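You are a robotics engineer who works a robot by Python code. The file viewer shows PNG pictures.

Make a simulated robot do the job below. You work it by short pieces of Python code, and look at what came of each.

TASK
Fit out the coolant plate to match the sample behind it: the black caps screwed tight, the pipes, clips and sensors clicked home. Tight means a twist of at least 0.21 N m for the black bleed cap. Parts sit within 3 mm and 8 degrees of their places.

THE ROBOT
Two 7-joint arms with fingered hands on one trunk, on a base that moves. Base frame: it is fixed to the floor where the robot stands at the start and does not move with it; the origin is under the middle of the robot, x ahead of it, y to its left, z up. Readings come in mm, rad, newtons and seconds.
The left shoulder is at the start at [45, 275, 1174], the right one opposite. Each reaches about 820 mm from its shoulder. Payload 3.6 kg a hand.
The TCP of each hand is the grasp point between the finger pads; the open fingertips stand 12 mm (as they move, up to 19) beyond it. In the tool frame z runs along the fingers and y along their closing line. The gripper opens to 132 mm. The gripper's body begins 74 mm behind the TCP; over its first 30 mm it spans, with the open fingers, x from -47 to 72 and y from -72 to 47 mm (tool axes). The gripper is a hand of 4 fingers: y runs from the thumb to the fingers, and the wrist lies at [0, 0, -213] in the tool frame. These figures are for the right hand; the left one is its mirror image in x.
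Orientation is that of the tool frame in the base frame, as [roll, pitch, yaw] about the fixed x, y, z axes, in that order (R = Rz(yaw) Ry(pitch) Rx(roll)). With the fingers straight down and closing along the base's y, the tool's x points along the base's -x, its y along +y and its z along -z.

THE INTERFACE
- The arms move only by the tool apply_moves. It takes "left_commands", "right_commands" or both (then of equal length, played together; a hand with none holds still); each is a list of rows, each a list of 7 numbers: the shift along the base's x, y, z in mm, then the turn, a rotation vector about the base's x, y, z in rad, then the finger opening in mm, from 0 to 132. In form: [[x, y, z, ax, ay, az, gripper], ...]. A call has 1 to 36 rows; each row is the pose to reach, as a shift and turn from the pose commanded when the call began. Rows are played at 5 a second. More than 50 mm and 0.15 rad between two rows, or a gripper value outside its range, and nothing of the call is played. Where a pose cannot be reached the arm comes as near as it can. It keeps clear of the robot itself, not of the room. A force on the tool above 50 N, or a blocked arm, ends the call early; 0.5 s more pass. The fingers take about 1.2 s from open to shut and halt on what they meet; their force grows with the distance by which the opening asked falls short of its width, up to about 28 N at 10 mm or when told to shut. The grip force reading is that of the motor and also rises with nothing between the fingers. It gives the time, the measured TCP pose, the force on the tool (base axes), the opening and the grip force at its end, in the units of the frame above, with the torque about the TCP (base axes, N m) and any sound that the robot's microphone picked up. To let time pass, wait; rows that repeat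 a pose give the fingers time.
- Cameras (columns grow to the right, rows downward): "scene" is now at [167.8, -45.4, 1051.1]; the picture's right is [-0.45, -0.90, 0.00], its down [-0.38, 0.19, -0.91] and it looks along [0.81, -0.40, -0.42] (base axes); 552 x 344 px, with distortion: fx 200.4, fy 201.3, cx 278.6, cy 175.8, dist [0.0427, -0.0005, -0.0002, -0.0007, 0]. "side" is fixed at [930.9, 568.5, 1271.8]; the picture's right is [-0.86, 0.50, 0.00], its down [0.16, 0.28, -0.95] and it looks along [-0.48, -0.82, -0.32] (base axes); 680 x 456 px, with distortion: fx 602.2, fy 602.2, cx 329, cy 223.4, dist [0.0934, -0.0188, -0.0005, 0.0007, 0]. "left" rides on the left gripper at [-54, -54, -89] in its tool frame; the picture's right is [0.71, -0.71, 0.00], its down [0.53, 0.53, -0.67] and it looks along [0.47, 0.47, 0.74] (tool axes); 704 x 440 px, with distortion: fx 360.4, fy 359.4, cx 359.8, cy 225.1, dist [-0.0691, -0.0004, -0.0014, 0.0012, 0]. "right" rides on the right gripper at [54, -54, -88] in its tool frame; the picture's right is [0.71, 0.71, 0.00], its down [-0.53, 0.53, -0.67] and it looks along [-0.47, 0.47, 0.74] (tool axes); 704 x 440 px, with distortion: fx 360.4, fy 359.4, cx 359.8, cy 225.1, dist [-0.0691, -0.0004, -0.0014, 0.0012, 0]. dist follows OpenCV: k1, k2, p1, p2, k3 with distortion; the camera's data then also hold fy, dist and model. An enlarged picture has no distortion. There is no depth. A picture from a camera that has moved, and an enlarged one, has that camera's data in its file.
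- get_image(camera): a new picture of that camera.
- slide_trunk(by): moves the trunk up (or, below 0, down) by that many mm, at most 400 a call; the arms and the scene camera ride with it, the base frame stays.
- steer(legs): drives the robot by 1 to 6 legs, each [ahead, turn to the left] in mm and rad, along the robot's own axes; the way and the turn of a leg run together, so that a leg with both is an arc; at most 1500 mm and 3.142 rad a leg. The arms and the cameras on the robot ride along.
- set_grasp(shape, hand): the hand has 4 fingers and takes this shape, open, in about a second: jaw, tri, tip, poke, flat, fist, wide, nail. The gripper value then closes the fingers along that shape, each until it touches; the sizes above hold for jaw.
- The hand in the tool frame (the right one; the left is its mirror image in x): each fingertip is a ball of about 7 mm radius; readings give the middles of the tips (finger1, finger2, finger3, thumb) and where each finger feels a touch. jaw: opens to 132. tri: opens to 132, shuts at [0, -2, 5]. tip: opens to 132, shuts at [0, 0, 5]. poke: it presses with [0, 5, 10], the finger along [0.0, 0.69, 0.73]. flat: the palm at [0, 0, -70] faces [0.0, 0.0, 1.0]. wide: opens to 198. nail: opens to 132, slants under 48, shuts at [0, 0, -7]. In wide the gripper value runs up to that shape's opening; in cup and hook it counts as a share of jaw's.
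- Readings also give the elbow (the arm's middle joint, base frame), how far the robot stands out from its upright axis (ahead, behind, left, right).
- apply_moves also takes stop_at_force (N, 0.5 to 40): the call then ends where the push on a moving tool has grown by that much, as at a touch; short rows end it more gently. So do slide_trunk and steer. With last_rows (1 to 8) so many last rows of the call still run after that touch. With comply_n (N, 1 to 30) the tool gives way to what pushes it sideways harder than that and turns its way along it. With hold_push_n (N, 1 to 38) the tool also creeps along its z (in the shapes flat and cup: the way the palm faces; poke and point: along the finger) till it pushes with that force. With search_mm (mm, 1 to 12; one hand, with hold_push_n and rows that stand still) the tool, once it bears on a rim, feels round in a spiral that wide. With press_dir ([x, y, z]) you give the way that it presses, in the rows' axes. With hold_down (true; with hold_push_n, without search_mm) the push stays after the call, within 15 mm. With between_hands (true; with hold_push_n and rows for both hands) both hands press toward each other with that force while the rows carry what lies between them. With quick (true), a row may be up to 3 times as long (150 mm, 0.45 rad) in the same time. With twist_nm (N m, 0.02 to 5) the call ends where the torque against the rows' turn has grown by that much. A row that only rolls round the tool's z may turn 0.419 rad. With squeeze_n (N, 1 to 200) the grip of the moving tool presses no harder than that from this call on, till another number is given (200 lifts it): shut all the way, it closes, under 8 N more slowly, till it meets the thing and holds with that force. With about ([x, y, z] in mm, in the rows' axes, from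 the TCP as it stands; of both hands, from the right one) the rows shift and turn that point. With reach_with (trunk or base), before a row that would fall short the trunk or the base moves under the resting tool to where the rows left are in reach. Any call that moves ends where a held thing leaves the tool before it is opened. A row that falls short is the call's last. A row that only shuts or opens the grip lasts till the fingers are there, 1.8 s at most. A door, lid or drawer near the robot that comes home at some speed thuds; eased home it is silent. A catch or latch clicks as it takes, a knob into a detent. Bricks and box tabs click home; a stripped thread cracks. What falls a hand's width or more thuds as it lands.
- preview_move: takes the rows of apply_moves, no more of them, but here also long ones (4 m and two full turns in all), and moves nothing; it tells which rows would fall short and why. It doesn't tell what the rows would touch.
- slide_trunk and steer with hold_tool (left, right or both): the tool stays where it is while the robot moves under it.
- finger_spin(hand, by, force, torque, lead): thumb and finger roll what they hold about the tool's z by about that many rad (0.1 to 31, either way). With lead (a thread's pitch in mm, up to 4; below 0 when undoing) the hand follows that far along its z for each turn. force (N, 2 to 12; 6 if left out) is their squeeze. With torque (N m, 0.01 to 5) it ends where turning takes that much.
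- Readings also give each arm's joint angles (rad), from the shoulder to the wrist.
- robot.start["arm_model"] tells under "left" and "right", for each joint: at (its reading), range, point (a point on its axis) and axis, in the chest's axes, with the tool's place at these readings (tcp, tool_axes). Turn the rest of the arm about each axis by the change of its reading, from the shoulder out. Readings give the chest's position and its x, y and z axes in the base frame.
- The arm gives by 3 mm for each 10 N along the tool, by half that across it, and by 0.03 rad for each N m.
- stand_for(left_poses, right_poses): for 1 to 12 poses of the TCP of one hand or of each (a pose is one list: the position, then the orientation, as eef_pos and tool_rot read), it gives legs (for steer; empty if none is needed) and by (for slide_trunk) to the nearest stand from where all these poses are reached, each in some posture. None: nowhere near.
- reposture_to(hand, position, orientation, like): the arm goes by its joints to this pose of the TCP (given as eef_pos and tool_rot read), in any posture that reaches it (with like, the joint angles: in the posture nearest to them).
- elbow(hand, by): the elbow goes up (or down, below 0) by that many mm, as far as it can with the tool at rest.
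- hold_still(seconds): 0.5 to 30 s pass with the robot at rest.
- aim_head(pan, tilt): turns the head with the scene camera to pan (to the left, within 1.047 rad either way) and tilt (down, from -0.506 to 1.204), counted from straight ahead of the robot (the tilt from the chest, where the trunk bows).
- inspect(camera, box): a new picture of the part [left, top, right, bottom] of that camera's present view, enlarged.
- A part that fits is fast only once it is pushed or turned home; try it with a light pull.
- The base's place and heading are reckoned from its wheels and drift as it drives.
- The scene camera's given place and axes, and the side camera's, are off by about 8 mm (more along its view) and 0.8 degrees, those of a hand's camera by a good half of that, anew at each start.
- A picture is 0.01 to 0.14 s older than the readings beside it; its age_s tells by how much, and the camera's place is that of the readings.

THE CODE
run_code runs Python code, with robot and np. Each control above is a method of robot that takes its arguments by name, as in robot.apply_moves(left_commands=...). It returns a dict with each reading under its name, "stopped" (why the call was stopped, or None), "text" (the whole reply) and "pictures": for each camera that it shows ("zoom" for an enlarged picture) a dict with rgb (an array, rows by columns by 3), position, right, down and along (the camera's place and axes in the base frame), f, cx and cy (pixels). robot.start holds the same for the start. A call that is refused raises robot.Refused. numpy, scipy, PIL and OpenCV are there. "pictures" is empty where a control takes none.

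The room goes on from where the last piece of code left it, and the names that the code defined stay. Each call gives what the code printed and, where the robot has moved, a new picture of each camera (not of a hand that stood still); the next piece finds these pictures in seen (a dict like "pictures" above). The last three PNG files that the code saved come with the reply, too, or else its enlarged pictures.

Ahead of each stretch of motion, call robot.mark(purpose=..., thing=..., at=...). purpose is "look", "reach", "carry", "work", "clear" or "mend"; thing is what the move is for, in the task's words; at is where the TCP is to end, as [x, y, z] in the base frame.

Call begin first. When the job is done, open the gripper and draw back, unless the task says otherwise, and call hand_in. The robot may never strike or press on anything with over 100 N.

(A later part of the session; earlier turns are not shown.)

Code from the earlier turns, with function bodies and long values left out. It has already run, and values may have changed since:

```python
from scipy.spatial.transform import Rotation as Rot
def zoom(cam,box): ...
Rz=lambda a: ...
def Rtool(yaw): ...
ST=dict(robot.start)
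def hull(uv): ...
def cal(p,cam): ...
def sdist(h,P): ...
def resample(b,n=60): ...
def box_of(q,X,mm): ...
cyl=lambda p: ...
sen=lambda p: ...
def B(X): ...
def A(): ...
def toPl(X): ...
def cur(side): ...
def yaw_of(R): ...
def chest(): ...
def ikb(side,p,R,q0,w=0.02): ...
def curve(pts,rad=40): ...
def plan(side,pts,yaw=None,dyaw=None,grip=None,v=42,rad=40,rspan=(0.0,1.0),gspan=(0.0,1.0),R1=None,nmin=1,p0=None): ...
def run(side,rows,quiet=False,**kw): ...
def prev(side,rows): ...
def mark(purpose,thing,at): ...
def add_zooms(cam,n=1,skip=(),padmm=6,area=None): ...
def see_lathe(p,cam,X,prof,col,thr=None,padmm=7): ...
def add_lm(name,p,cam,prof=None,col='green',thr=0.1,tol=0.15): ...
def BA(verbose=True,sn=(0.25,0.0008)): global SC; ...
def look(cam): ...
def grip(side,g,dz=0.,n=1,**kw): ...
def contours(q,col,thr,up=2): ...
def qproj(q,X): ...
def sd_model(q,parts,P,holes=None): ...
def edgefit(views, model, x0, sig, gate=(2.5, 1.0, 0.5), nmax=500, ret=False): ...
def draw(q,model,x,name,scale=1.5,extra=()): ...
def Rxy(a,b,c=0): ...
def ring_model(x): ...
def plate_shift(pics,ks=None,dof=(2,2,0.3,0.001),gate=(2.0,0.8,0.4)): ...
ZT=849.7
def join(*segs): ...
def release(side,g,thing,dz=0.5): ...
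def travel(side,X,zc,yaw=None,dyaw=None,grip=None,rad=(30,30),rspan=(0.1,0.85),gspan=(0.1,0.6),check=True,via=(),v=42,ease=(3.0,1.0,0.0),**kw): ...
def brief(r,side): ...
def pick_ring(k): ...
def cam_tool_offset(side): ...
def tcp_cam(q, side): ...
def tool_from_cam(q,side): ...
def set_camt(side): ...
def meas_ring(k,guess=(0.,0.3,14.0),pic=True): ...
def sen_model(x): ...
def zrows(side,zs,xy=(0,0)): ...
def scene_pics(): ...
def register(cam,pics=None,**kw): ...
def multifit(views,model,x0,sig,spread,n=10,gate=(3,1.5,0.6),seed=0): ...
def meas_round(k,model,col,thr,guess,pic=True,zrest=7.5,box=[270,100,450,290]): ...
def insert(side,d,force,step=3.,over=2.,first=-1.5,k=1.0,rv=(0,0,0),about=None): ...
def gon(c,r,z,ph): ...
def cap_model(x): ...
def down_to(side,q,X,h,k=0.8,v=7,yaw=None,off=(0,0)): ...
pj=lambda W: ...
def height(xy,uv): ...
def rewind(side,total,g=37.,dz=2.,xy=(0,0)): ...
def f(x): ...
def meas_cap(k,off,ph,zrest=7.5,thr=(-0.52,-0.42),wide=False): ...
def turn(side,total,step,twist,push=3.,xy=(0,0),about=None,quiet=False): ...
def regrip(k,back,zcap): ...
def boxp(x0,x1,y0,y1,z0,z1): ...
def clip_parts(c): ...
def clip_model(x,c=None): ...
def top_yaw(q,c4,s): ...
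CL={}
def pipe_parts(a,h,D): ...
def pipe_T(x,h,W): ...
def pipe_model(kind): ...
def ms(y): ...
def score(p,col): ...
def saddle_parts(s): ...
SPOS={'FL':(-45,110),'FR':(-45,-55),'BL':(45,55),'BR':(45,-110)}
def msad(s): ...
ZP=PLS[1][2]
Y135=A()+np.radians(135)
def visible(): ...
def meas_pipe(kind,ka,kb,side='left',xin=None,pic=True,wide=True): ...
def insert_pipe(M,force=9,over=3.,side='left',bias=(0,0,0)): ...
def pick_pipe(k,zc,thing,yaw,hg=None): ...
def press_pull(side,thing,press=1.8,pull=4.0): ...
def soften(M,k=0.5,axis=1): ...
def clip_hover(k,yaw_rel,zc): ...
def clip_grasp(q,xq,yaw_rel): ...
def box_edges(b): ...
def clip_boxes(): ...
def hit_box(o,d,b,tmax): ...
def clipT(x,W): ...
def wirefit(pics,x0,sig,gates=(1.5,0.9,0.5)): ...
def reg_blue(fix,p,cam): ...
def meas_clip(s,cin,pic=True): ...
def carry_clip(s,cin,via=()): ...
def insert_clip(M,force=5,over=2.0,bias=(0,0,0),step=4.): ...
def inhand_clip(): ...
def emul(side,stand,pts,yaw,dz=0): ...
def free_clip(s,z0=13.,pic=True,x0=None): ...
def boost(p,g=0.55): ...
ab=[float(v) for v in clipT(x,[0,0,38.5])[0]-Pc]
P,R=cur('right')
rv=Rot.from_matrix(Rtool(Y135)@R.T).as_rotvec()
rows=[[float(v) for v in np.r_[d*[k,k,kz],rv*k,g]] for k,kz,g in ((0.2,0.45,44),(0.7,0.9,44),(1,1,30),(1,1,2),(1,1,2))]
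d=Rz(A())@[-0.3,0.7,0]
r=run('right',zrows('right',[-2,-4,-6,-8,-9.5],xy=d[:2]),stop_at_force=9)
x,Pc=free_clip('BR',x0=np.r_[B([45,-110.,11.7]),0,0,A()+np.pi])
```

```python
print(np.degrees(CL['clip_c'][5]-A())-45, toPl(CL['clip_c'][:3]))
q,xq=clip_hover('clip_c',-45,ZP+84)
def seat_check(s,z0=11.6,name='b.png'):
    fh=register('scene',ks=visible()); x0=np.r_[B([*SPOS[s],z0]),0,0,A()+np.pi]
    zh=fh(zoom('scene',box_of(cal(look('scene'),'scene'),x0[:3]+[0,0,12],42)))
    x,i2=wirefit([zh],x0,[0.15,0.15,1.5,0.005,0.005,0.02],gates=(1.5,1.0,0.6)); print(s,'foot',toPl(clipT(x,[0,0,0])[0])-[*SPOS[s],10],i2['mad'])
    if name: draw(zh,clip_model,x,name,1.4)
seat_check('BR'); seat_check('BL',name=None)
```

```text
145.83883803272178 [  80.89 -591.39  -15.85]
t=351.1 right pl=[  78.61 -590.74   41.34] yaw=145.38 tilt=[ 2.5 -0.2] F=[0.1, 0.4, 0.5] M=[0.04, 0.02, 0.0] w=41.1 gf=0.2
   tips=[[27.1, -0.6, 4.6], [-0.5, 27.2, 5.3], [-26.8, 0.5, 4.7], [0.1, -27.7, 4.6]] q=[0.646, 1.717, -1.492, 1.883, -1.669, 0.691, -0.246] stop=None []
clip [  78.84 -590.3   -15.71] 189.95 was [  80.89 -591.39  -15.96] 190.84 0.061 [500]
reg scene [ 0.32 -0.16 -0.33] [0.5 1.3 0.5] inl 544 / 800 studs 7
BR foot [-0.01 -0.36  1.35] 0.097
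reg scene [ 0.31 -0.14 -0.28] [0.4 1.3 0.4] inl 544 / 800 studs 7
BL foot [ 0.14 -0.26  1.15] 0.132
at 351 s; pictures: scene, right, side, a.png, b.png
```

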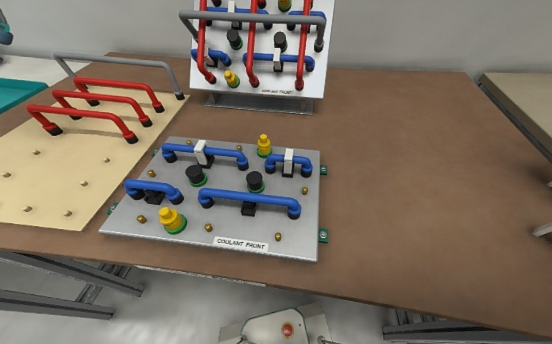

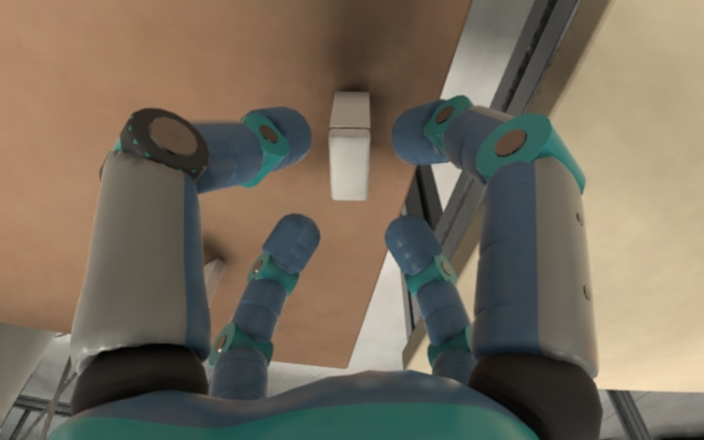

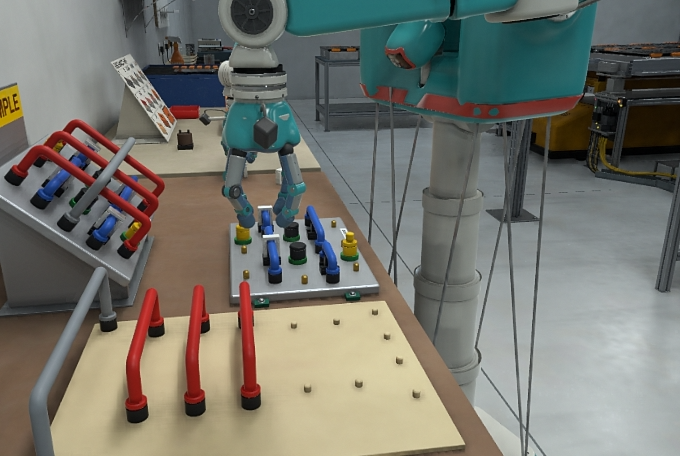

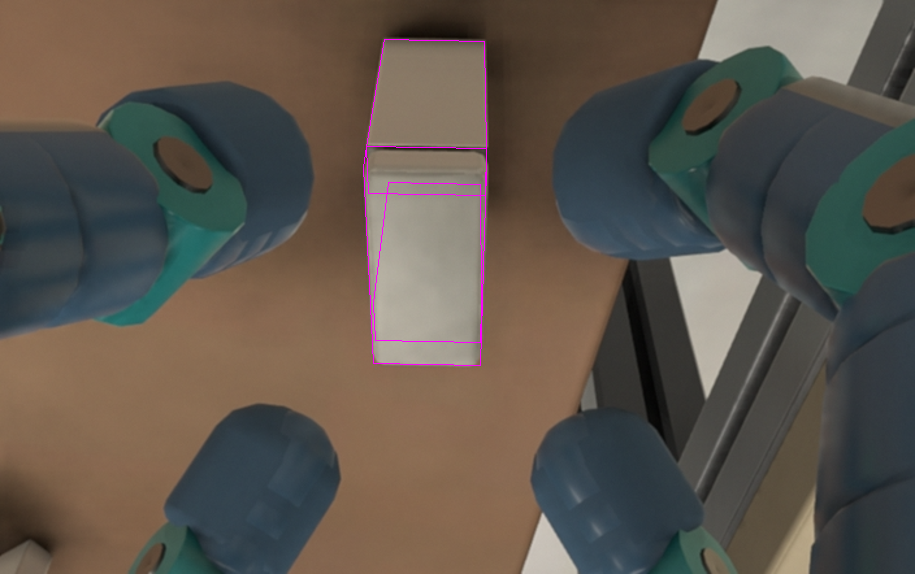

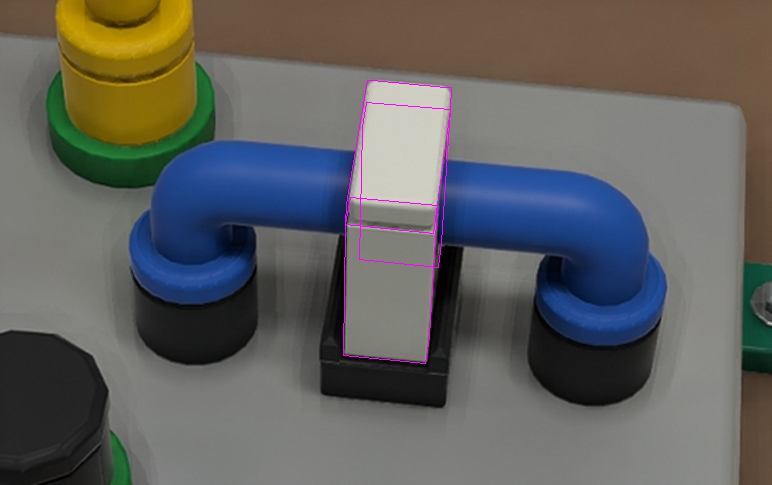

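```python
def clip_grasp(q,xq,yaw_rel,hh=41.3):
    down_to('right',q,xq[:3],hh+0.3,yaw=xq[5]+np.radians(yaw_rel),v=7,k=0.9)
    q=cal(zoom('right',[270,100,450,290]),'right')
    x,info=edgefit([(q,contours(q,'clip',0.76))],clip_model,xq,[2,2,1,.002,.002,.03],gate=(3,1.5,0.6)); P=tcp_cam(q,'right'); e=x[:3]+[0,0,hh]-P; print('left to centre',Rz(-A())@e,info['mad'])
    e=np.clip(e*[0.9,0.9,0.7],-2,2)
    r=run('right',[[float(e[0]),float(e[1]),float(e[2]),0,0,0,30.],[float(e[0]),float(e[1]),float(e[2]),0,0,0,0.]],squeeze_n=12,quiet=True)
    return grip('right',0,n=1)
def inhand_clip():
    q=cal(zoom('right',[270,90,450,280]),'right'); P=tcp_cam(q,'right'); R=tool_from_cam(q,'right'); best=None; P_=contours(q,'clip',0.76)
    for dz in (39.5,41,42.5):
      for da in (-1.2,0,1.2):
        x0=np.r_[P+R@[-da*.707,da*.707,dz],0,0,yaw_of(R)+np.radians(45.3)]
        x,info=edgefit([(q,P_)],clip_model,x0,[1,1,1,.015,.015,.02],gate=(2,1.0,0.5))
        s=((x[:3]-q['position'])@q['along'])/q['f']; sc_=(np.abs(sd_model(q,clip_model(x)[0],P_))*s<0.2).sum()
        if best is None or sc_>best[0]: best=(sc_,x,info)
    _,x,info=best; c=R.T@(x[:3]-P); print('in hand',c,'along',(c[0]-c[1])*.707,x[3:5],np.degrees(x[5]-yaw_of(R)),info['mad']); draw(q,clip_model,x,'a.png',1.3); return c,x[5]-yaw_of(R)
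r=clip_grasp(q,xq,-45); cin=inhand_clip()
```

```text
corr [  0.32   1.14 -15.81]
left to centre [ 1.25 -0.38 -0.35] 0.05
t=354.0 right pl=[  80.47 -590.02   24.74] yaw=145.38 tilt=[ 2.5 -0.2] F=[0.7, -0.9, 0.2] M=[0.0, 0.0, 0.0] w=22.6 gf=11.7
   tips=[[16.1, -0.3, 3.9], [-0.1, 16.0, 4.1], [-15.3, -0.2, 3.4], [0.2, -14.7, 3.5]] q=[0.71, 1.682, -1.59, 1.855, -1.684, 0.654, -0.227] stop=None ['right_mean force: [0.15, 0.37, -0.13]', 'right_touch: [[13.2, -3.4, 4.2], [-3.0, 12.6, 5.1], [-12.9, 2.1, 5.1], [3.1, -12.1, 4.1]]']
in hand [-0.24  0.45 39.84] along -0.4818961643247635 [-0.01 -0.03] 44.666822698575906 0.043
at 354 s; pictures: scene, right, side, a.png
```

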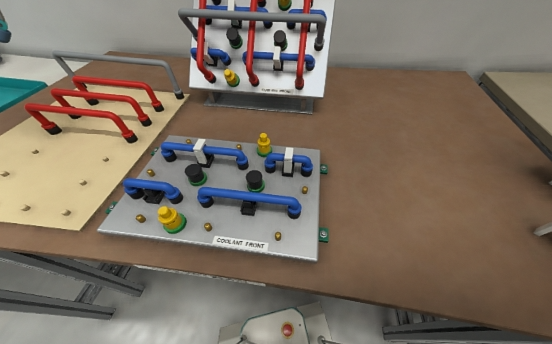

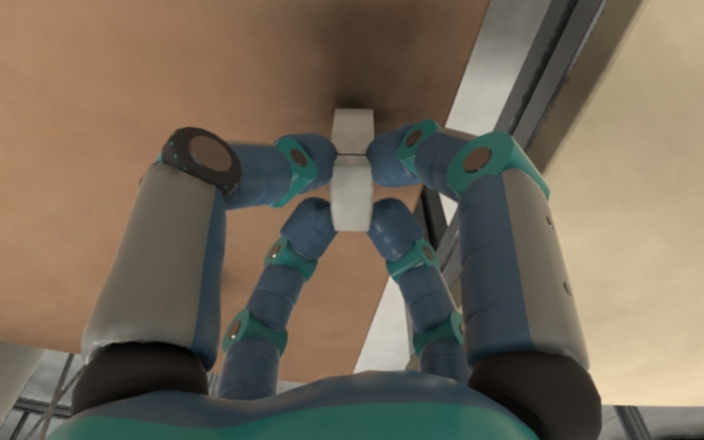

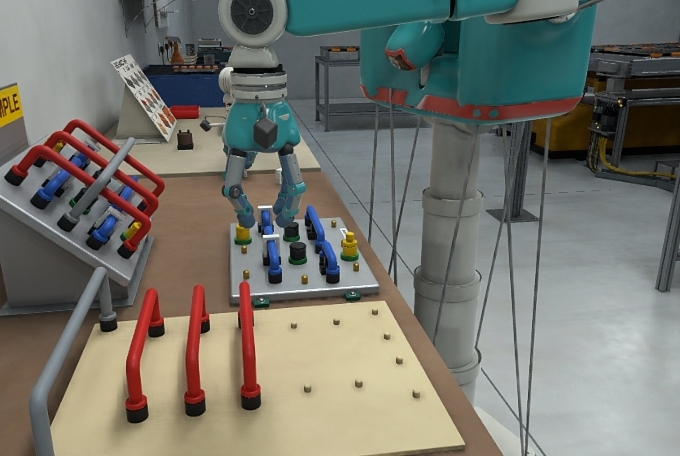

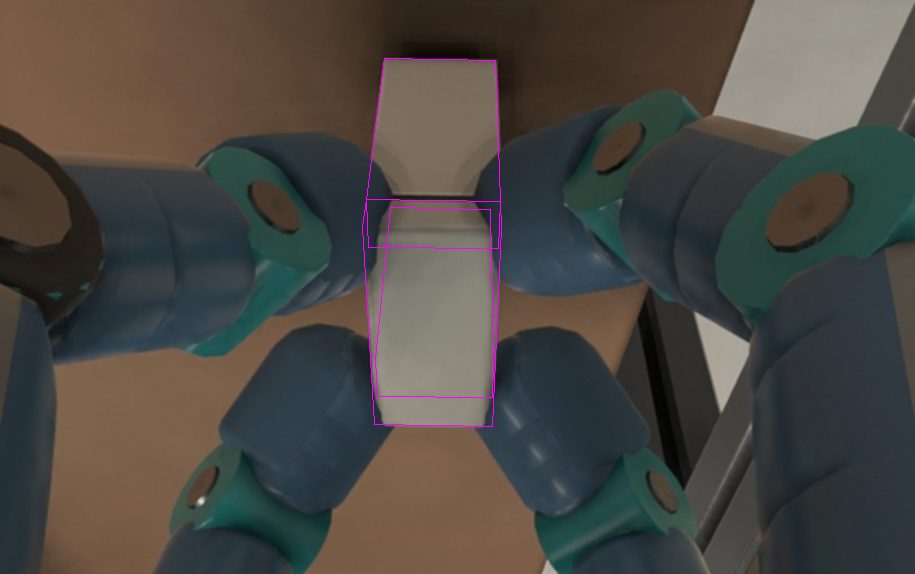

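```python
r=carry_clip('FR',cin); cin=inhand_clip(); M=meas_clip('FR',cin); print(Rz(-A())@M['d'])
```

```text
t=358.3 right pl=[-44.41 -53.95  85.94] yaw=135.24 tilt=[-1.6  1. ] F=[-0.3, 0.5, -0.1] M=[-0.01, 0.0, -0.03] w=21.9 gf=12.0
   tips=[[16.1, -0.3, 3.9], [-0.2, 14.7, 3.7], [-15.3, -0.2, 3.4], [0.2, -14.7, 3.5]] q=[1.164, 0.311, -1.389, 1.754, -1.979, 1.506, 1.222] stop=None ['right_touch: [[12.3, -2.7, 5.1], [-3.5, 13.3, 5.2], [-12.5, 3.2, 4.4], [3.0, -12.3, 3.9]]']
in hand [ 0.24  0.24 41.  ] along 0.0019332247759508985 [-0.  0.] 45.19574468185757 0.122
reg right [-0.11  0.42 -0.91] [ 0.1 -0.1  0.7] inl 101 / 160 studs 2
reg scene [ 0.25 -0.09 -0.19] [0.3 1.3 0.1] inl 425 / 640 studs 6
by tool [ 0.48  1.46 36.87] hand [ 1.27  1.57 37.47] both [ 1.69  1.61 38.47] rv(plate) [ 1.5  6.4 -9.7] [66, 18] 0.091
[ -1.69  -1.61 -38.47]
at 358 s; pictures: scene, right, side, a.png, b.png
```

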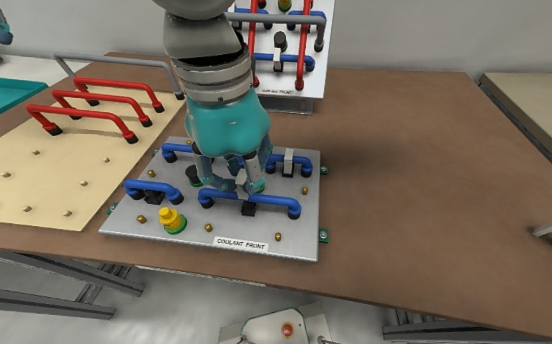

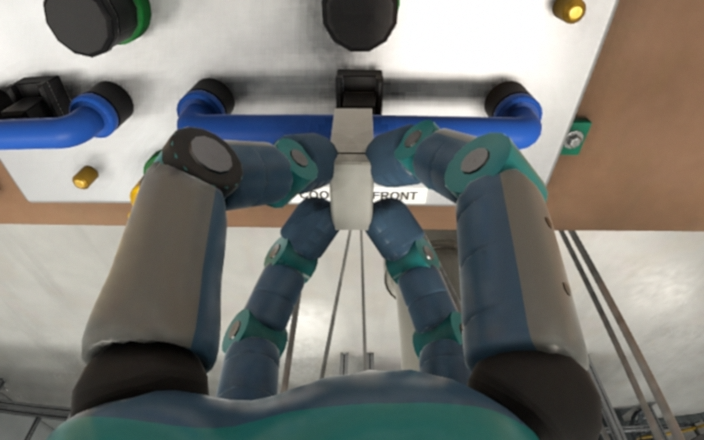

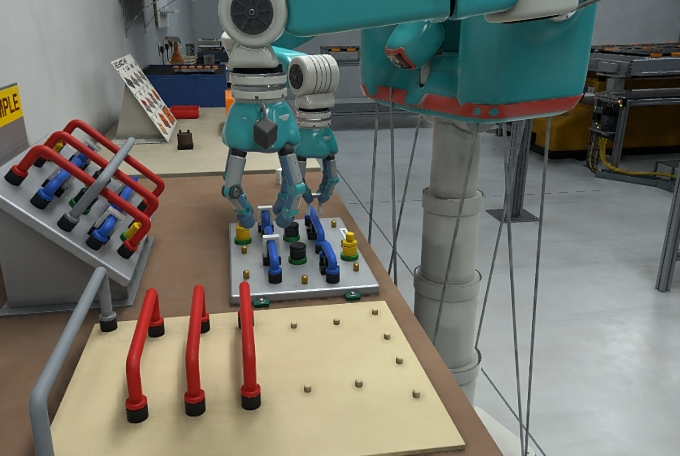

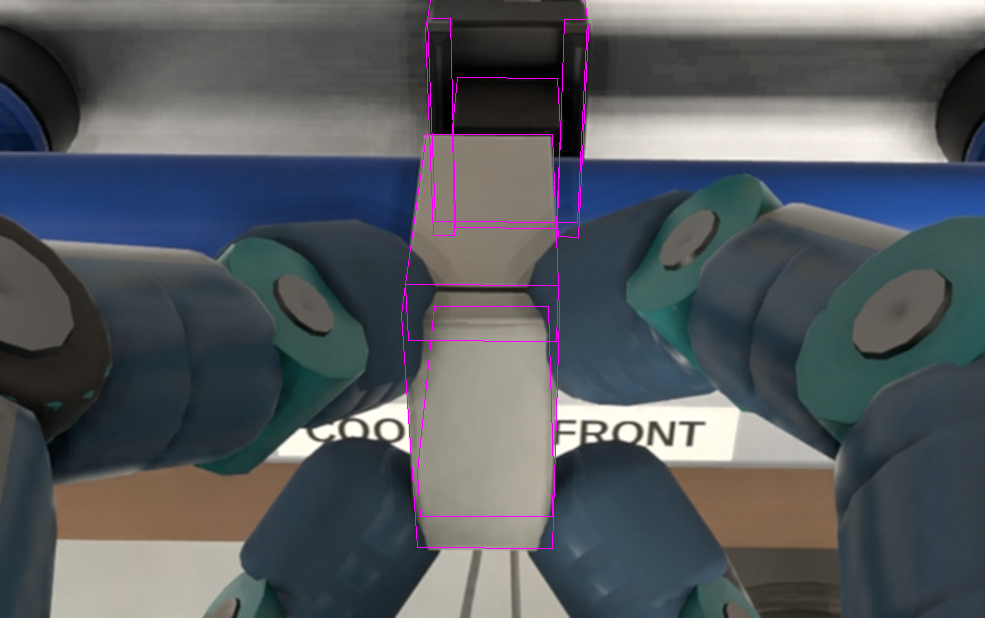

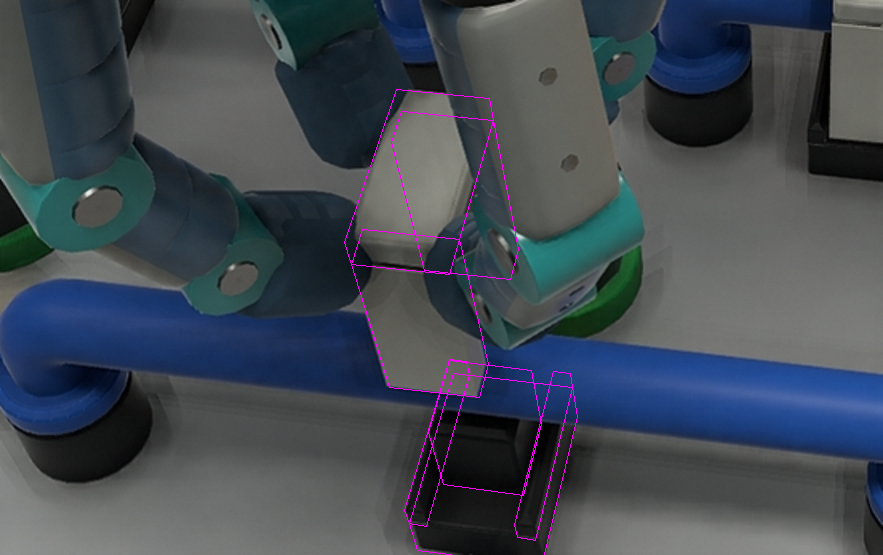

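```python
mark('work','white clip',cur('right')[0]+M['d']); r=insert_clip(M,bias=(0.2,0.,0),force=6,over=3.0)
x,Pc=free_clip('FR',x0=np.r_[B([*SPOS['FR'],12.0]),0,0,A()+np.pi])
```

```text
t=361.6 right pl=[-45.89 -54.84  48.64] yaw=134.73 tilt=[0.2 9.5] F=[1.5, 0.9, 0.0] M=[-0.06, -0.07, 0.05] w=21.8 gf=12.2
   tips=[[16.1, -0.3, 3.9], [-0.2, 14.7, 3.7], [-15.3, -0.2, 3.4], [0.2, -14.7, 3.5]] q=[1.11, 0.291, -1.438, 1.689, -2.032, 1.447, 1.196] stop=stopped in row 13 (right hand): the force on the tool changed by as much as was asked; the commanded pose now  ['heard: snap', 'right_touch: [[13.1, -1.8, 6.3], [-3.5, 13.3, 5.6], [-12.7, 3.3, 6.2], [3.0, -12.3, 4.4]]']
reg right [-0.36 -0.02 -0.9 ] [-0.5  0.  -0.6] inl 164 / 240 studs 3
reg scene [ 0.32 -0.06 -0.23] [0.2 1.4 0.2] inl 441 / 640 studs 6
foot [0.06 0.11 1.43] top [ 0.03 -0.2  39.92] yaw 180.11555888392994 tcp [-0.72  0.07 40.72] [90, 60] 0.071
at 362 s; pictures: scene, right, side, a.png, b.png
```

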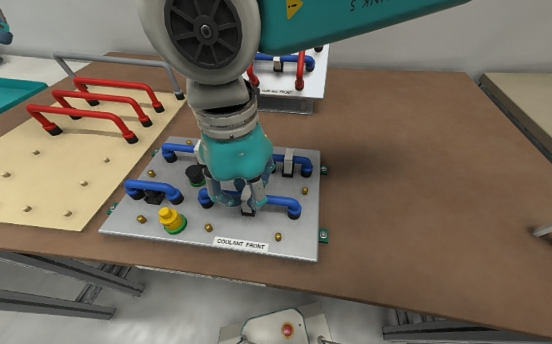

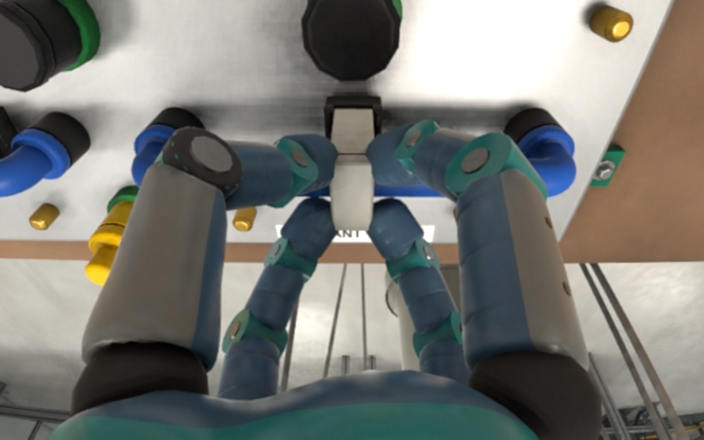

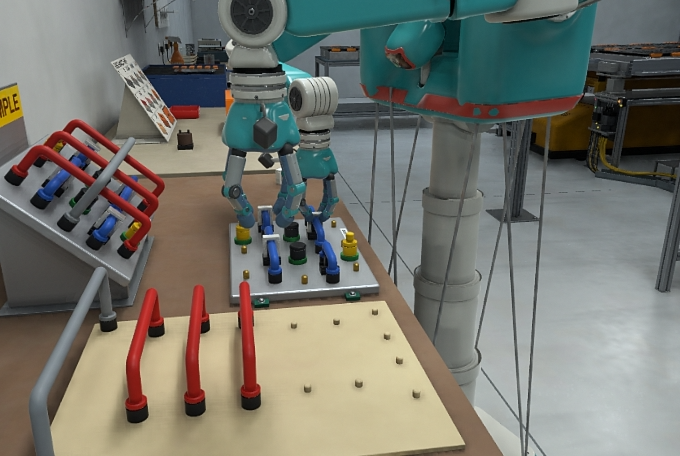

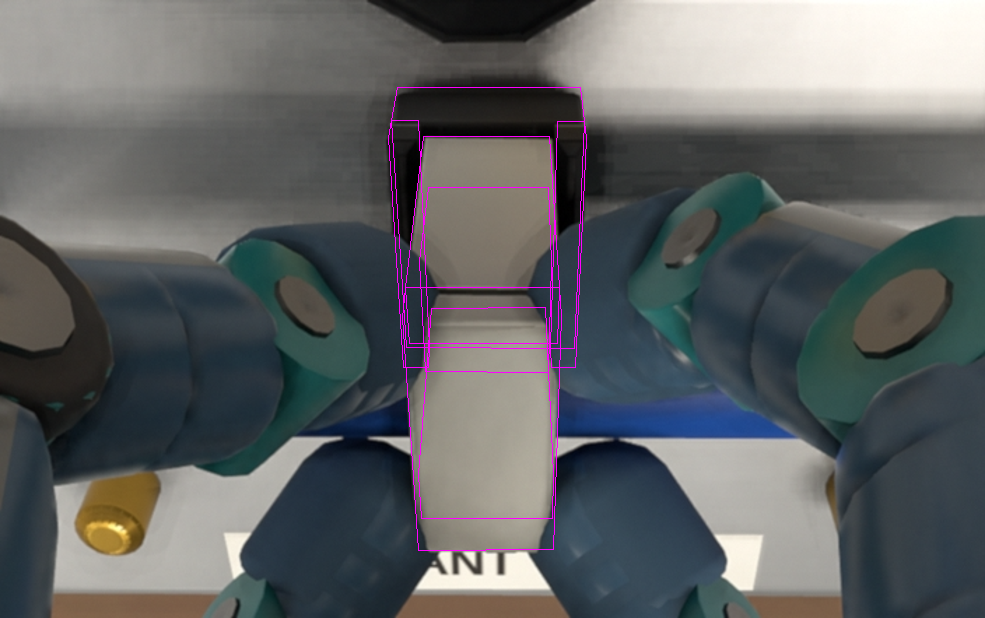

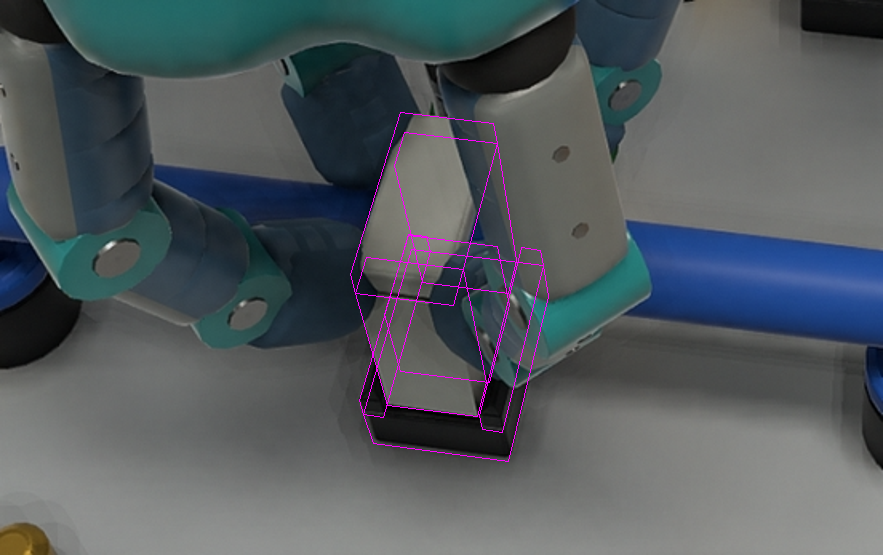

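```python
mark('work','white clip',cur('right')[0]); r=run('right',zrows('right',[0.8,1.4,1.7,1.7,1.7]))
x,Pc=free_clip('FR',x0=np.r_[B([*SPOS['FR'],11.6]),0,0,A()+np.pi],pic=False)
print(np.degrees(CL['clip_d'][5]-A())-45, toPl(CL['clip_d'][:3]))
```

```text
t=363.1 right pl=[-45.95 -54.97  49.14] yaw=134.73 tilt=[-0.6 11.3] F=[2.1, 1.5, -5.4] M=[0.04, -0.05, 0.03] w=21.8 gf=12.1
   tips=[[16.1, -0.3, 3.9], [-0.2, 14.7, 3.7], [-15.2, 0.0, 4.9], [0.2, -14.7, 3.5]] q=[1.11, 0.293, -1.438, 1.693, -2.032, 1.447, 1.199] stop=None ['right_mean force: [1.62, 2.15, -5.72]', 'right_touch: [[12.6, -0.9, 6.1], [-3.6, 13.3, 4.8], [-13.3, 3.0, 6.0], [2.7, -11.6, 4.2]]']
reg right [-0.27  0.04 -0.93] [-0.7 -0.  -1.4] inl 167 / 240 studs 3
reg scene [ 0.31 -0.13 -0.12] [0.3 1.4 0.3] inl 433 / 640 studs 6
foot [-0.04  0.07  1.46] top [-0.04 -0.27 39.95] yaw 180.09824090496355 tcp [-0.8  -0.12 41.23] [96, 61] 0.069
-180.71016202183426 [ -21.24 -514.12  -15.82]
at 363 s; pictures: scene, side, 784_zoom.png, 785_zoom.png, 787_zoom.png
```

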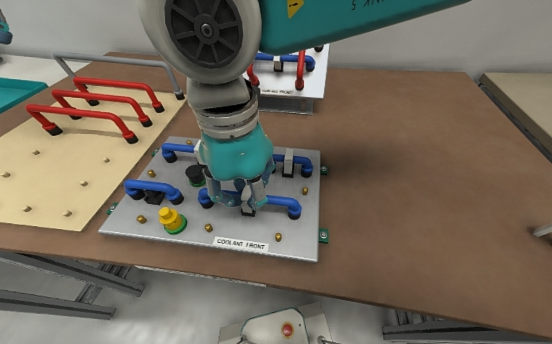

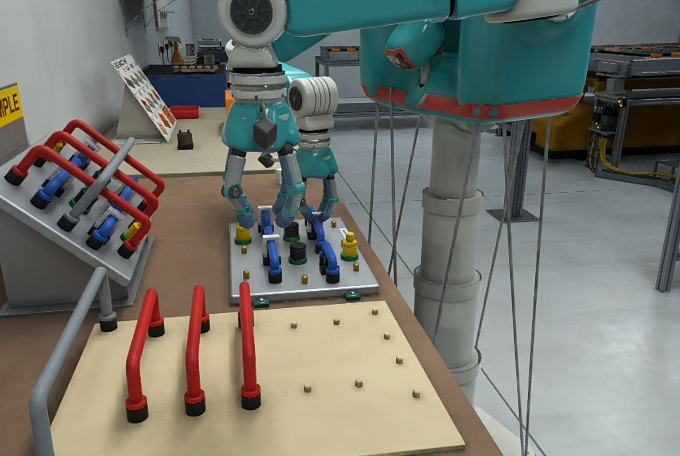

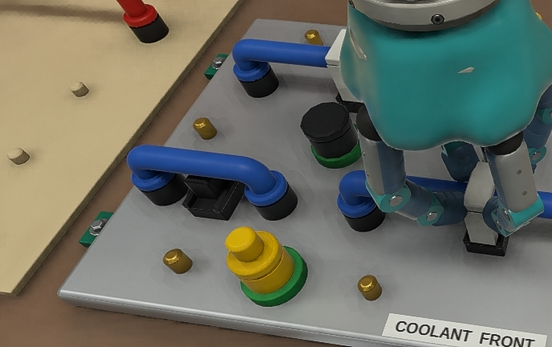

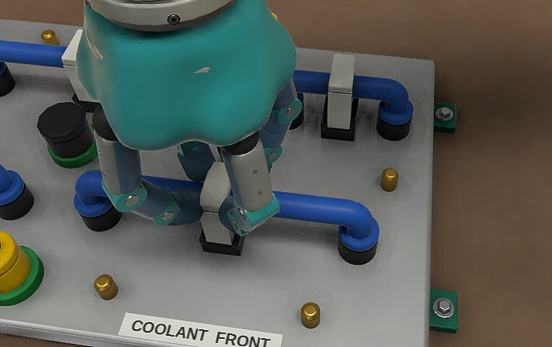

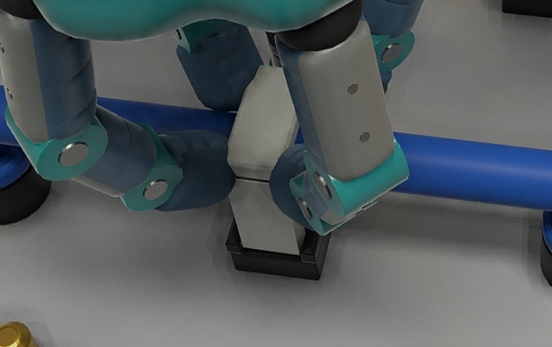

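```python
r=release('right',40,'white clip',dz=-0.9)
k='clip_d'; X=CL[k][:3].copy(); X[2]=ZT; yw=CL[k][5]-np.radians(45); mark('reach','white clip',X+[0,0,41])
try:
    travel('right',X+[0,0,58],ZP+80,yaw=yw,grip=40,rad=(15,18),ease=(2.0,0.0),via=[B([10,-330,76])])
    q=cal(zoom('right',[270,80,450,270]),'right'); x0=np.r_[X,0,0,CL[k][5]]
    xq,info=edgefit([(q,contours(q,'clip',0.76))],clip_model,x0,[2,2,0.5,.002,.002,.05],gate=(3.5,1.5,0.6)); print('clip',toPl(xq[:3]),round(np.degrees(xq[5]-A()),2),'was',toPl(X),round(np.degrees(CL[k][5]-A()),2),info['mad'],info['n'])
    draw(q,clip_model,xq,'a.png',1.3)
except RuntimeError as e: print('ERR',e)
```

```text
t=369.1 right pl=[ -20.14 -513.31   44.44] yaw=179.36 tilt=[4.4 1.5] F=[0.7, -0.6, -0.4] M=[-0.01, 0.03, -0.03] w=41.6 gf=0.1
   tips=[[26.8, 0.1, 5.1], [-0.7, 26.6, 5.2], [-26.3, -0.4, 4.8], [0.3, -26.6, 5.0]] q=[0.714, 1.726, -1.681, 2.313, -2.225, 0.742, -0.18] stop=None []
clip [ -20.75 -514.11  -15.65] -135.63 was [ -21.24 -514.12  -15.96] -135.71 0.048 [500]
at 369 s; pictures: scene, right, side, a.png
```

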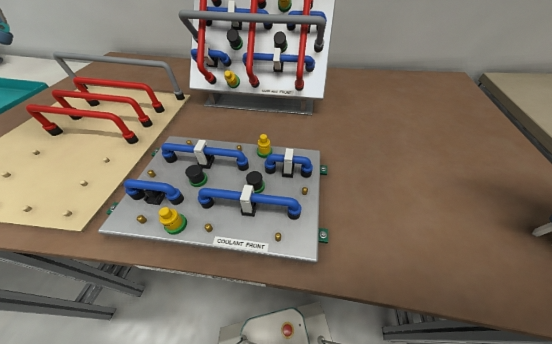

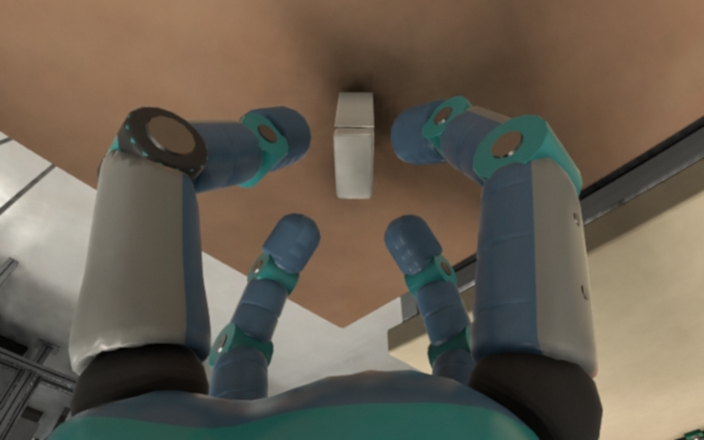

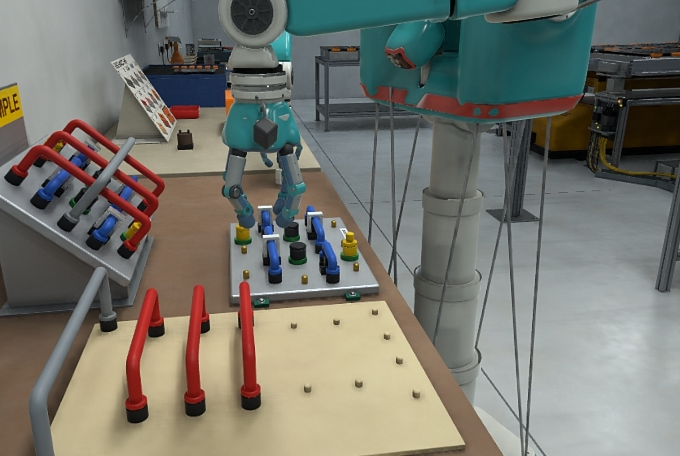

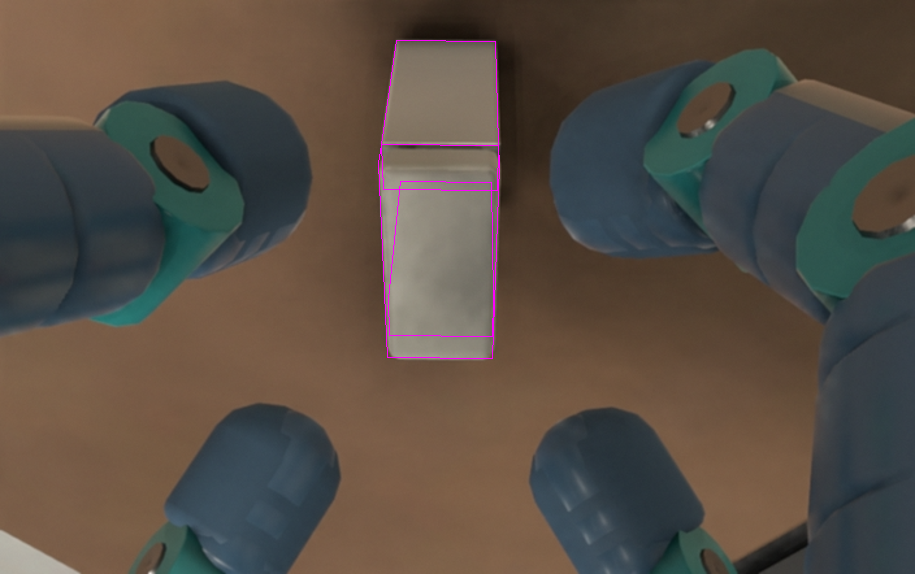

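```python
r=clip_grasp(q,xq,-45); cin=inhand_clip()
```

```text
corr [ -0.44  -0.45 -18.32]
left to centre [ 0.84 -0.36  0.26] 0.05
t=372.1 right pl=[ -21.03 -514.61   25.64] yaw=179.48 tilt=[ 1.3 -3.7] F=[0.1, -0.9, -0.7] M=[0.01, -0.02, 0.02] w=28.2 gf=12.1
   tips=[[15.0, -0.6, 2.5], [0.6, 16.2, 3.5], [-16.3, 0.4, 1.9], [-0.1, -16.9, 4.1]] q=[0.728, 1.669, -1.744, 2.267, -2.299, 0.719, -0.12] stop=None ['right_mean force: [-0.32, 0.04, -0.31]', 'right_touch: [[12.1, -2.7, 3.7], [-2.9, 12.5, 3.8], [-12.8, 3.2, 3.7], [3.1, -14.4, 3.6]]']
in hand [-0.83  0.08 39.79] along -0.6427945593775662 [ 0.01 -0.01] 46.970936018440135 0.045
at 372 s; pictures: scene, right, side, a.png
```

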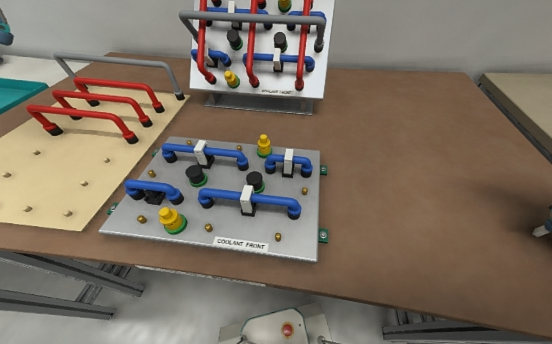

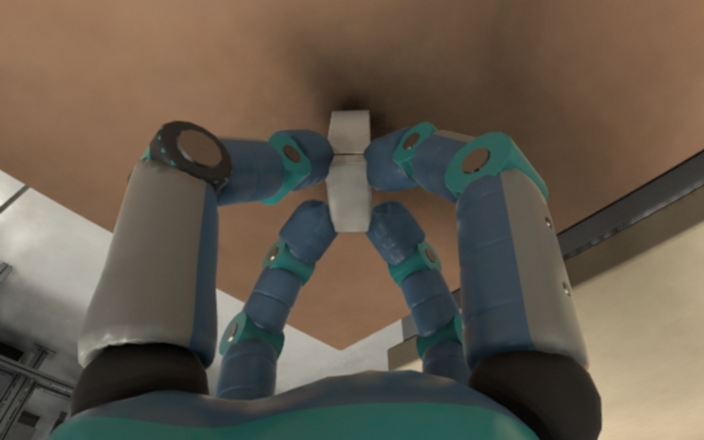

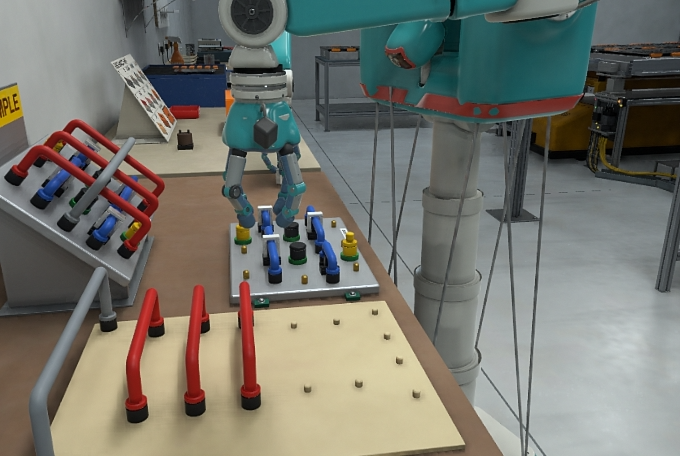

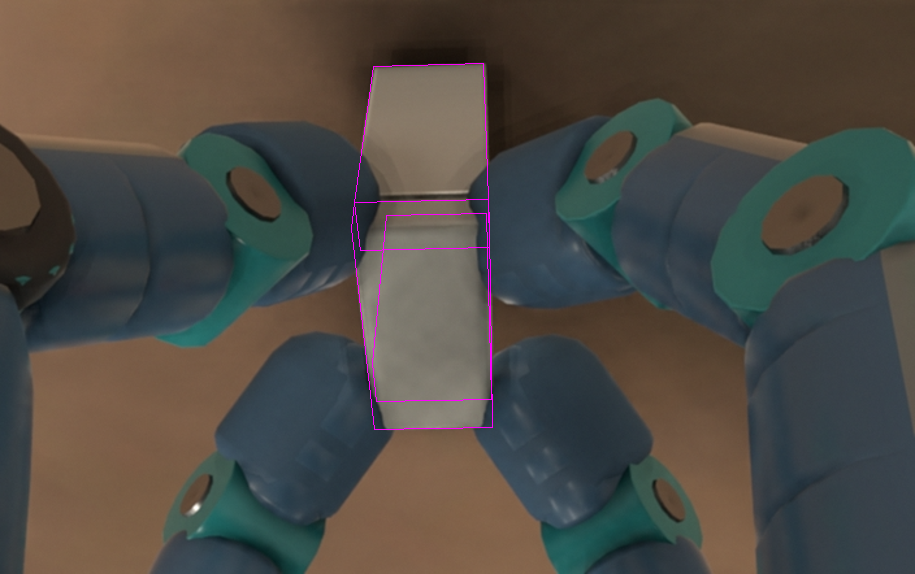

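```python
rx,ry,rh=ST['robot x, y, heading']; s0=toPl([rx,ry,0]); h0=np.degrees(rh-A()); print(s0,h0)
for hd in (24,27,30):
    print('FL',hd,emul('right',(s0[0],s0[1],hd),[(0,-400,100),(-45,-55,100),(-45,110,100),(-45,110,48)],133)[0])
for dz in (0,-60,-110):
  for hd in (-15,-22,-30):
    st=(s0[0],s0[1],hd); print('dz',dz,'hd',hd)
    for nm,pts,yw in (('G pick',[(282,367,170),(282,367,78)],135),('G place',[(0,0,175),(0,0,88)],135),('r1 45',[(0,110,135),(0,110,66)],45),('r1 225',[(0,110,135),(0,110,66)],225),('r3 45',[(0,-110,135),(0,-110,66)],45),('r3 225',[(0,-110,135),(0,-110,66)],225),('rA',[(95,340,135),(95,340,56)],135)):
        t,q_=emul('left',st,pts,yw,dz); print('   ',nm,'OK' if 'every row' in t else t[:130],np.round(q_,2))
```

```text
[-357.64 -166.91 -865.66] 20.159471658889498
FL 24 right hand would fall short: row 5 (row 5: the arm would meet the robot's body; short by 51.0 mm and 0.0 rad; the last pose is in reach with the trunk
FL 27 every row is in reach
FL 30 right hand would fall short: row 3 (row 3: joint 4 at its end (1 is at the shoulder); short by 347.0 mm and 0.0 rad; another posture of the arm reache
dz 0 hd -15
    G pick left hand would fall short: row 3 (row 3: the arm is stretched; short by 46.0 mm and 0.0 rad; the last pose is in reach with the t [ 1.02  0.97 -1.61  0.19 -0.99  1.21  0.4 ]
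    G place OK [ 0.71  1.07 -1.12  2.28 -2.08  1.49  2.35]
    r1 45 OK [ 0.86  1.45 -1.53  2.29 -2.08  1.04  0.64]
    r1 225 left hand would fall short: row 2, 3 (row 2: joint 6, 7 at its end (1 is at the shoulder); short by 56.0 mm and 0.384 rad; another [ 1.66  1.27 -2.57  2.02 -1.17  0.41  3.  ]
    r3 45 OK [ 1.06  0.75 -1.46  2.04 -2.03  1.37  1.02]
    r3 225 left hand would fall short: row 2, 3 (row 2: joint 3, 7 at its end (1 is at the shoulder); short by 86.0 mm and 0.559 rad; another [ 1.93  0.36 -2.57  1.9  -0.27  0.18  3.  ]
    rA OK [ 0.79  1.66 -1.58  1.61 -1.39  0.76  1.09]
dz 0 hd -22
    G pick OK [ 0.77  1.21 -1.13  0.47 -1.31  1.23  0.51]
    G place OK [ 0.61  1.22 -1.1   2.39 -2.11  1.43  2.45]
    r1 45 OK [ 0.79  1.61 -1.58  2.38 -2.17  0.95  0.75]
    r1 225 left hand would fall short: row 2, 3 (row 2: joint 6, 7 at its end (1 is at the shoulder); short by 71.0 mm and 0.419 rad; another [ 1.54  1.45 -2.49  2.36 -2.32  0.68 -2.1 ]
    r3 45 OK [ 0.98  0.88 -1.43  2.16 -2.08  1.38  1.12]
    r3 225 left hand would fall short: row 2, 3 (row 2: joint 6, 7 at its end (1 is at the shoulder); short by 111.0 mm and 0.768 rad; anothe [ 1.51  0.79 -2.05  2.16 -1.98  0.89 -1.76]
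    rA OK [ 0.76  1.81 -1.73  1.68 -1.28  0.59  1.03]
dz 0 hd -30
    G pick OK [ 0.52  1.47 -1.19  0.73 -1.04  1.09  0.55]
    G place left hand would fall short: row 2, 3 (row 2: joint 4 at its end (1 is at the shoulder); short by 42.0 mm and 0.105 rad; another po [ 0.52  1.41 -1.14  2.5  -2.17  1.3   2.59]
    r1 45 left hand would fall short: row 3 (row 3: joint 1 at its end (1 is at the shoulder); short by 18.0 mm and 0.0 rad; another posture [ 0.7   1.76 -1.68  2.46 -2.34  0.82  0.9 ]
    r1 225 left hand would fall short: row 2, 3 (row 2: joint 6, 7 at its end (1 is at the shoulder); short by 92.0 mm and 0.524 rad; another [ 1.01  1.75 -2.03  2.46 -2.38  0.78 -2.19]
    r3 45 OK [ 0.88  1.02 -1.41  2.29 -2.14  1.37  1.23]
    r3 225 left hand would fall short: row 2, 3 (row 2: joint 3, 7 at its end (1 is at the shoulder); short by 119.0 mm and 0.855 rad; anothe [ 1.57  0.87 -2.21  2.28 -2.13  0.81 -1.52]
    rA OK [ 0.72  1.93 -1.92  1.73 -1.05  0.41  0.85]
dz -60 hd -15
    G pick OK [ 1.12  1.02 -1.59  0.19 -1.05  1.35  0.4 ]
    G place OK [ 0.92  1.17 -1.17  2.37 -1.88  1.48  2.43]
    r1 45 OK [ 0.98  1.58 -1.48  2.4  -1.91  1.11  0.6 ]
    r1 225 left hand would fall short: row 2, 3 (row 2: joint 6, 7 at its end (1 is at the shoulder); short by 68.0 mm and 0.489 rad; another [ 1.84  1.46 -2.57  2.13 -1.22  0.6   3.  ]
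    r3 45 OK [ 1.16  0.8  -1.4   2.15 -1.89  1.44  1.06]
    r3 225 left hand would fall short: row 2, 3 (row 2: joint 3, 7 at its end (1 is at the shoulder); short by 70.0 mm and 0.489 rad; another [ 2.16  0.34 -2.57  2.04 -0.16  0.2   3.  ]
    rA OK [ 0.92  1.79 -1.59  1.71 -1.36  0.87  1.08]
dz -60 hd -22
    G pick OK [ 0.84  1.38 -1.2   0.7  -1.27  1.28  0.61]
    G place left hand would fall short: row 2 (row 2: joint 4 at its end (1 is at the shoulder); short by 8.0 mm and 0.017 rad; another postur [ 0.86  1.34 -1.18  2.49 -1.91  1.4   2.52]
    r1 45 OK [ 0.93  1.75 -1.56  2.5  -1.99  1.    0.67]
    r1 225 left hand would fall short: row 2, 3 (row 2: joint 6, 7 at its end (1 is at the shoulder); short by 88.0 mm and 0.559 rad; another [ 1.07  1.75 -1.72  2.5  -2.    0.98 -2.46]
    r3 45 OK [ 1.09  0.94 -1.38  2.27 -1.93  1.44  1.16]
    r3 225 left hand would fall short: row 2, 3 (row 2: joint 3, 7 at its end (1 is at the shoulder); short by 88.0 mm and 0.646 rad; another [ 1.44  0.94 -1.77  2.27 -1.86  1.13 -1.87]
    rA OK [ 0.91  1.96 -1.75  1.78 -1.27  0.73  1.02]
dz -60 hd -30
    G pick OK [ 0.67  1.63 -1.36  0.88 -0.98  1.12  0.59]
    G place left hand would fall short: row 2, 3 (row 2: joint 4 at its end (1 is at the shoulder); short by 52.0 mm and 0.122 rad; another po [ 0.05  0.93 -0.22  2.51 -2.04  2.01  2.26]
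    r1 45 left hand would fall short: row 2, 3 (row 2: joint 4 at its end (1 is at the shoulder); short by 55.0 mm and 0.087 rad; another po [ 1.72  1.96 -2.57  2.51 -2.08  0.87  0.64]
    r1 225 left hand would fall short: row 2, 3 (row 2: joint 7 at its end (1 is at the shoulder); short by 124.0 mm and 0.716 rad; another p [ 1.72  1.96 -2.57  2.51 -2.08  0.87 -2.5 ]
    r3 45 OK [ 1.    1.09 -1.36  2.4  -1.98  1.42  1.28]
    r3 225 left hand would fall short: row 2, 3 (row 2: joint 3, 7 at its end (1 is at the shoulder); short by 106.0 mm and 0.803 rad; anothe [ 1.45  1.08 -1.86  2.4  -1.95  1.09 -1.72]
    rA OK [ 0.9   2.11 -1.95  1.82 -1.14  0.59  0.88]
dz -110 hd -15
    G pick OK [ 1.1   1.18 -1.2   0.48 -1.43  1.44  0.56]
    G place OK [ 1.13  1.25 -1.22  2.42 -1.71  1.45  2.46]
    r1 45 OK [ 1.08  1.67 -1.42  2.47 -1.75  1.18  0.55]
    r1 225 left hand would fall short: row 2, 3 (row 2: joint 3, 7 at its end (1 is at the shoulder); short by 63.0 mm and 0.454 rad; another [ 2.02  1.61 -2.57  2.21 -1.24  0.79  3.  ]
    r3 45 OK [ 1.26  0.85 -1.34  2.2  -1.76  1.48  1.08]
    r3 225 left hand would fall short: row 2, 3 (row 2: joint 3, 7 at its end (1 is at the shoulder); short by 58.0 mm and 0.419 rad; another [ 2.47  0.16 -2.57  2.24  0.13  0.06  3.  ]
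    rA OK [ 1.02  1.88 -1.57  1.76 -1.33  0.99  1.07]
dz -110 hd -22
    G pick OK [ 0.93  1.47 -1.25  0.78 -1.26  1.35  0.65]
    G place left hand would fall short: row 2, 3 (row 2: joint 4 at its end (1 is at the shoulder); short by 8.0 mm and 0.017 rad; another pos [ 0.42  0.99 -0.4   2.51 -1.83  2.01  2.4 ]
    r1 45 left hand would fall short: row 2, 3 (row 2: joint 2, 4 at its end (1 is at the shoulder); short by 9.0 mm and 0.017 rad; another  [-0.2   1.43  0.    2.51 -1.8   1.57  0.47]
    r1 225 left hand would fall short: row 2, 3 (row 2: joint 7 at its end (1 is at the shoulder); short by 92.0 mm and 0.611 rad; another po [ 2.02  1.82 -2.57  2.51 -1.82  0.99 -2.58]
    r3 45 OK [ 1.2   0.98 -1.32  2.33 -1.78  1.47  1.19]
    r3 225 left hand would fall short: row 2, 3 (row 2: joint 3, 7 at its end (1 is at the shoulder); short by 78.0 mm and 0.593 rad; another [ 1.4   1.01 -1.54  2.33 -1.74  1.3  -1.92]
    rA OK [ 1.01  2.07 -1.72  1.83 -1.26  0.88  1.  ]
dz -110 hd -30
    G pick OK [ 0.82  1.72 -1.45  0.94 -0.99  1.19  0.61]
    G place left hand would fall short: row 2, 3 (row 2: joint 4 at its end (1 is at the shoulder); short by 48.0 mm and 0.122 rad; the last p [ 0.21  1.06 -0.18  2.51 -1.75  2.01  2.39]
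    r1 45 left hand would fall short: row 2, 3 (row 2: joint 2, 4 at its end (1 is at the shoulder); short by 58.0 mm and 0.087 rad; the las [-0.52  2.57 -0.38  2.51 -1.49  0.25  0.47]
    r1 225 left hand would fall short: row 2, 3 (row 2: joint 7 at its end (1 is at the shoulder); short by 116.0 mm and 0.681 rad; the last  [ 2.04  2.27 -2.57  2.51 -1.8   1.23 -2.81]
    r3 45 OK [ 1.13  1.15 -1.31  2.47 -1.81  1.45  1.3 ]
    r3 225 left hand would fall short: row 2, 3 (row 2: joint 3, 7 at its end (1 is at the shoulder); short by 97.0 mm and 0.75 rad; another  [ 1.37  1.17 -1.58  2.47 -1.79  1.27 -1.8 ]
    rA OK [ 1.01  2.25 -1.9   1.87 -1.18  0.77  0.89]
at 372 s; pictures: scene, side
```

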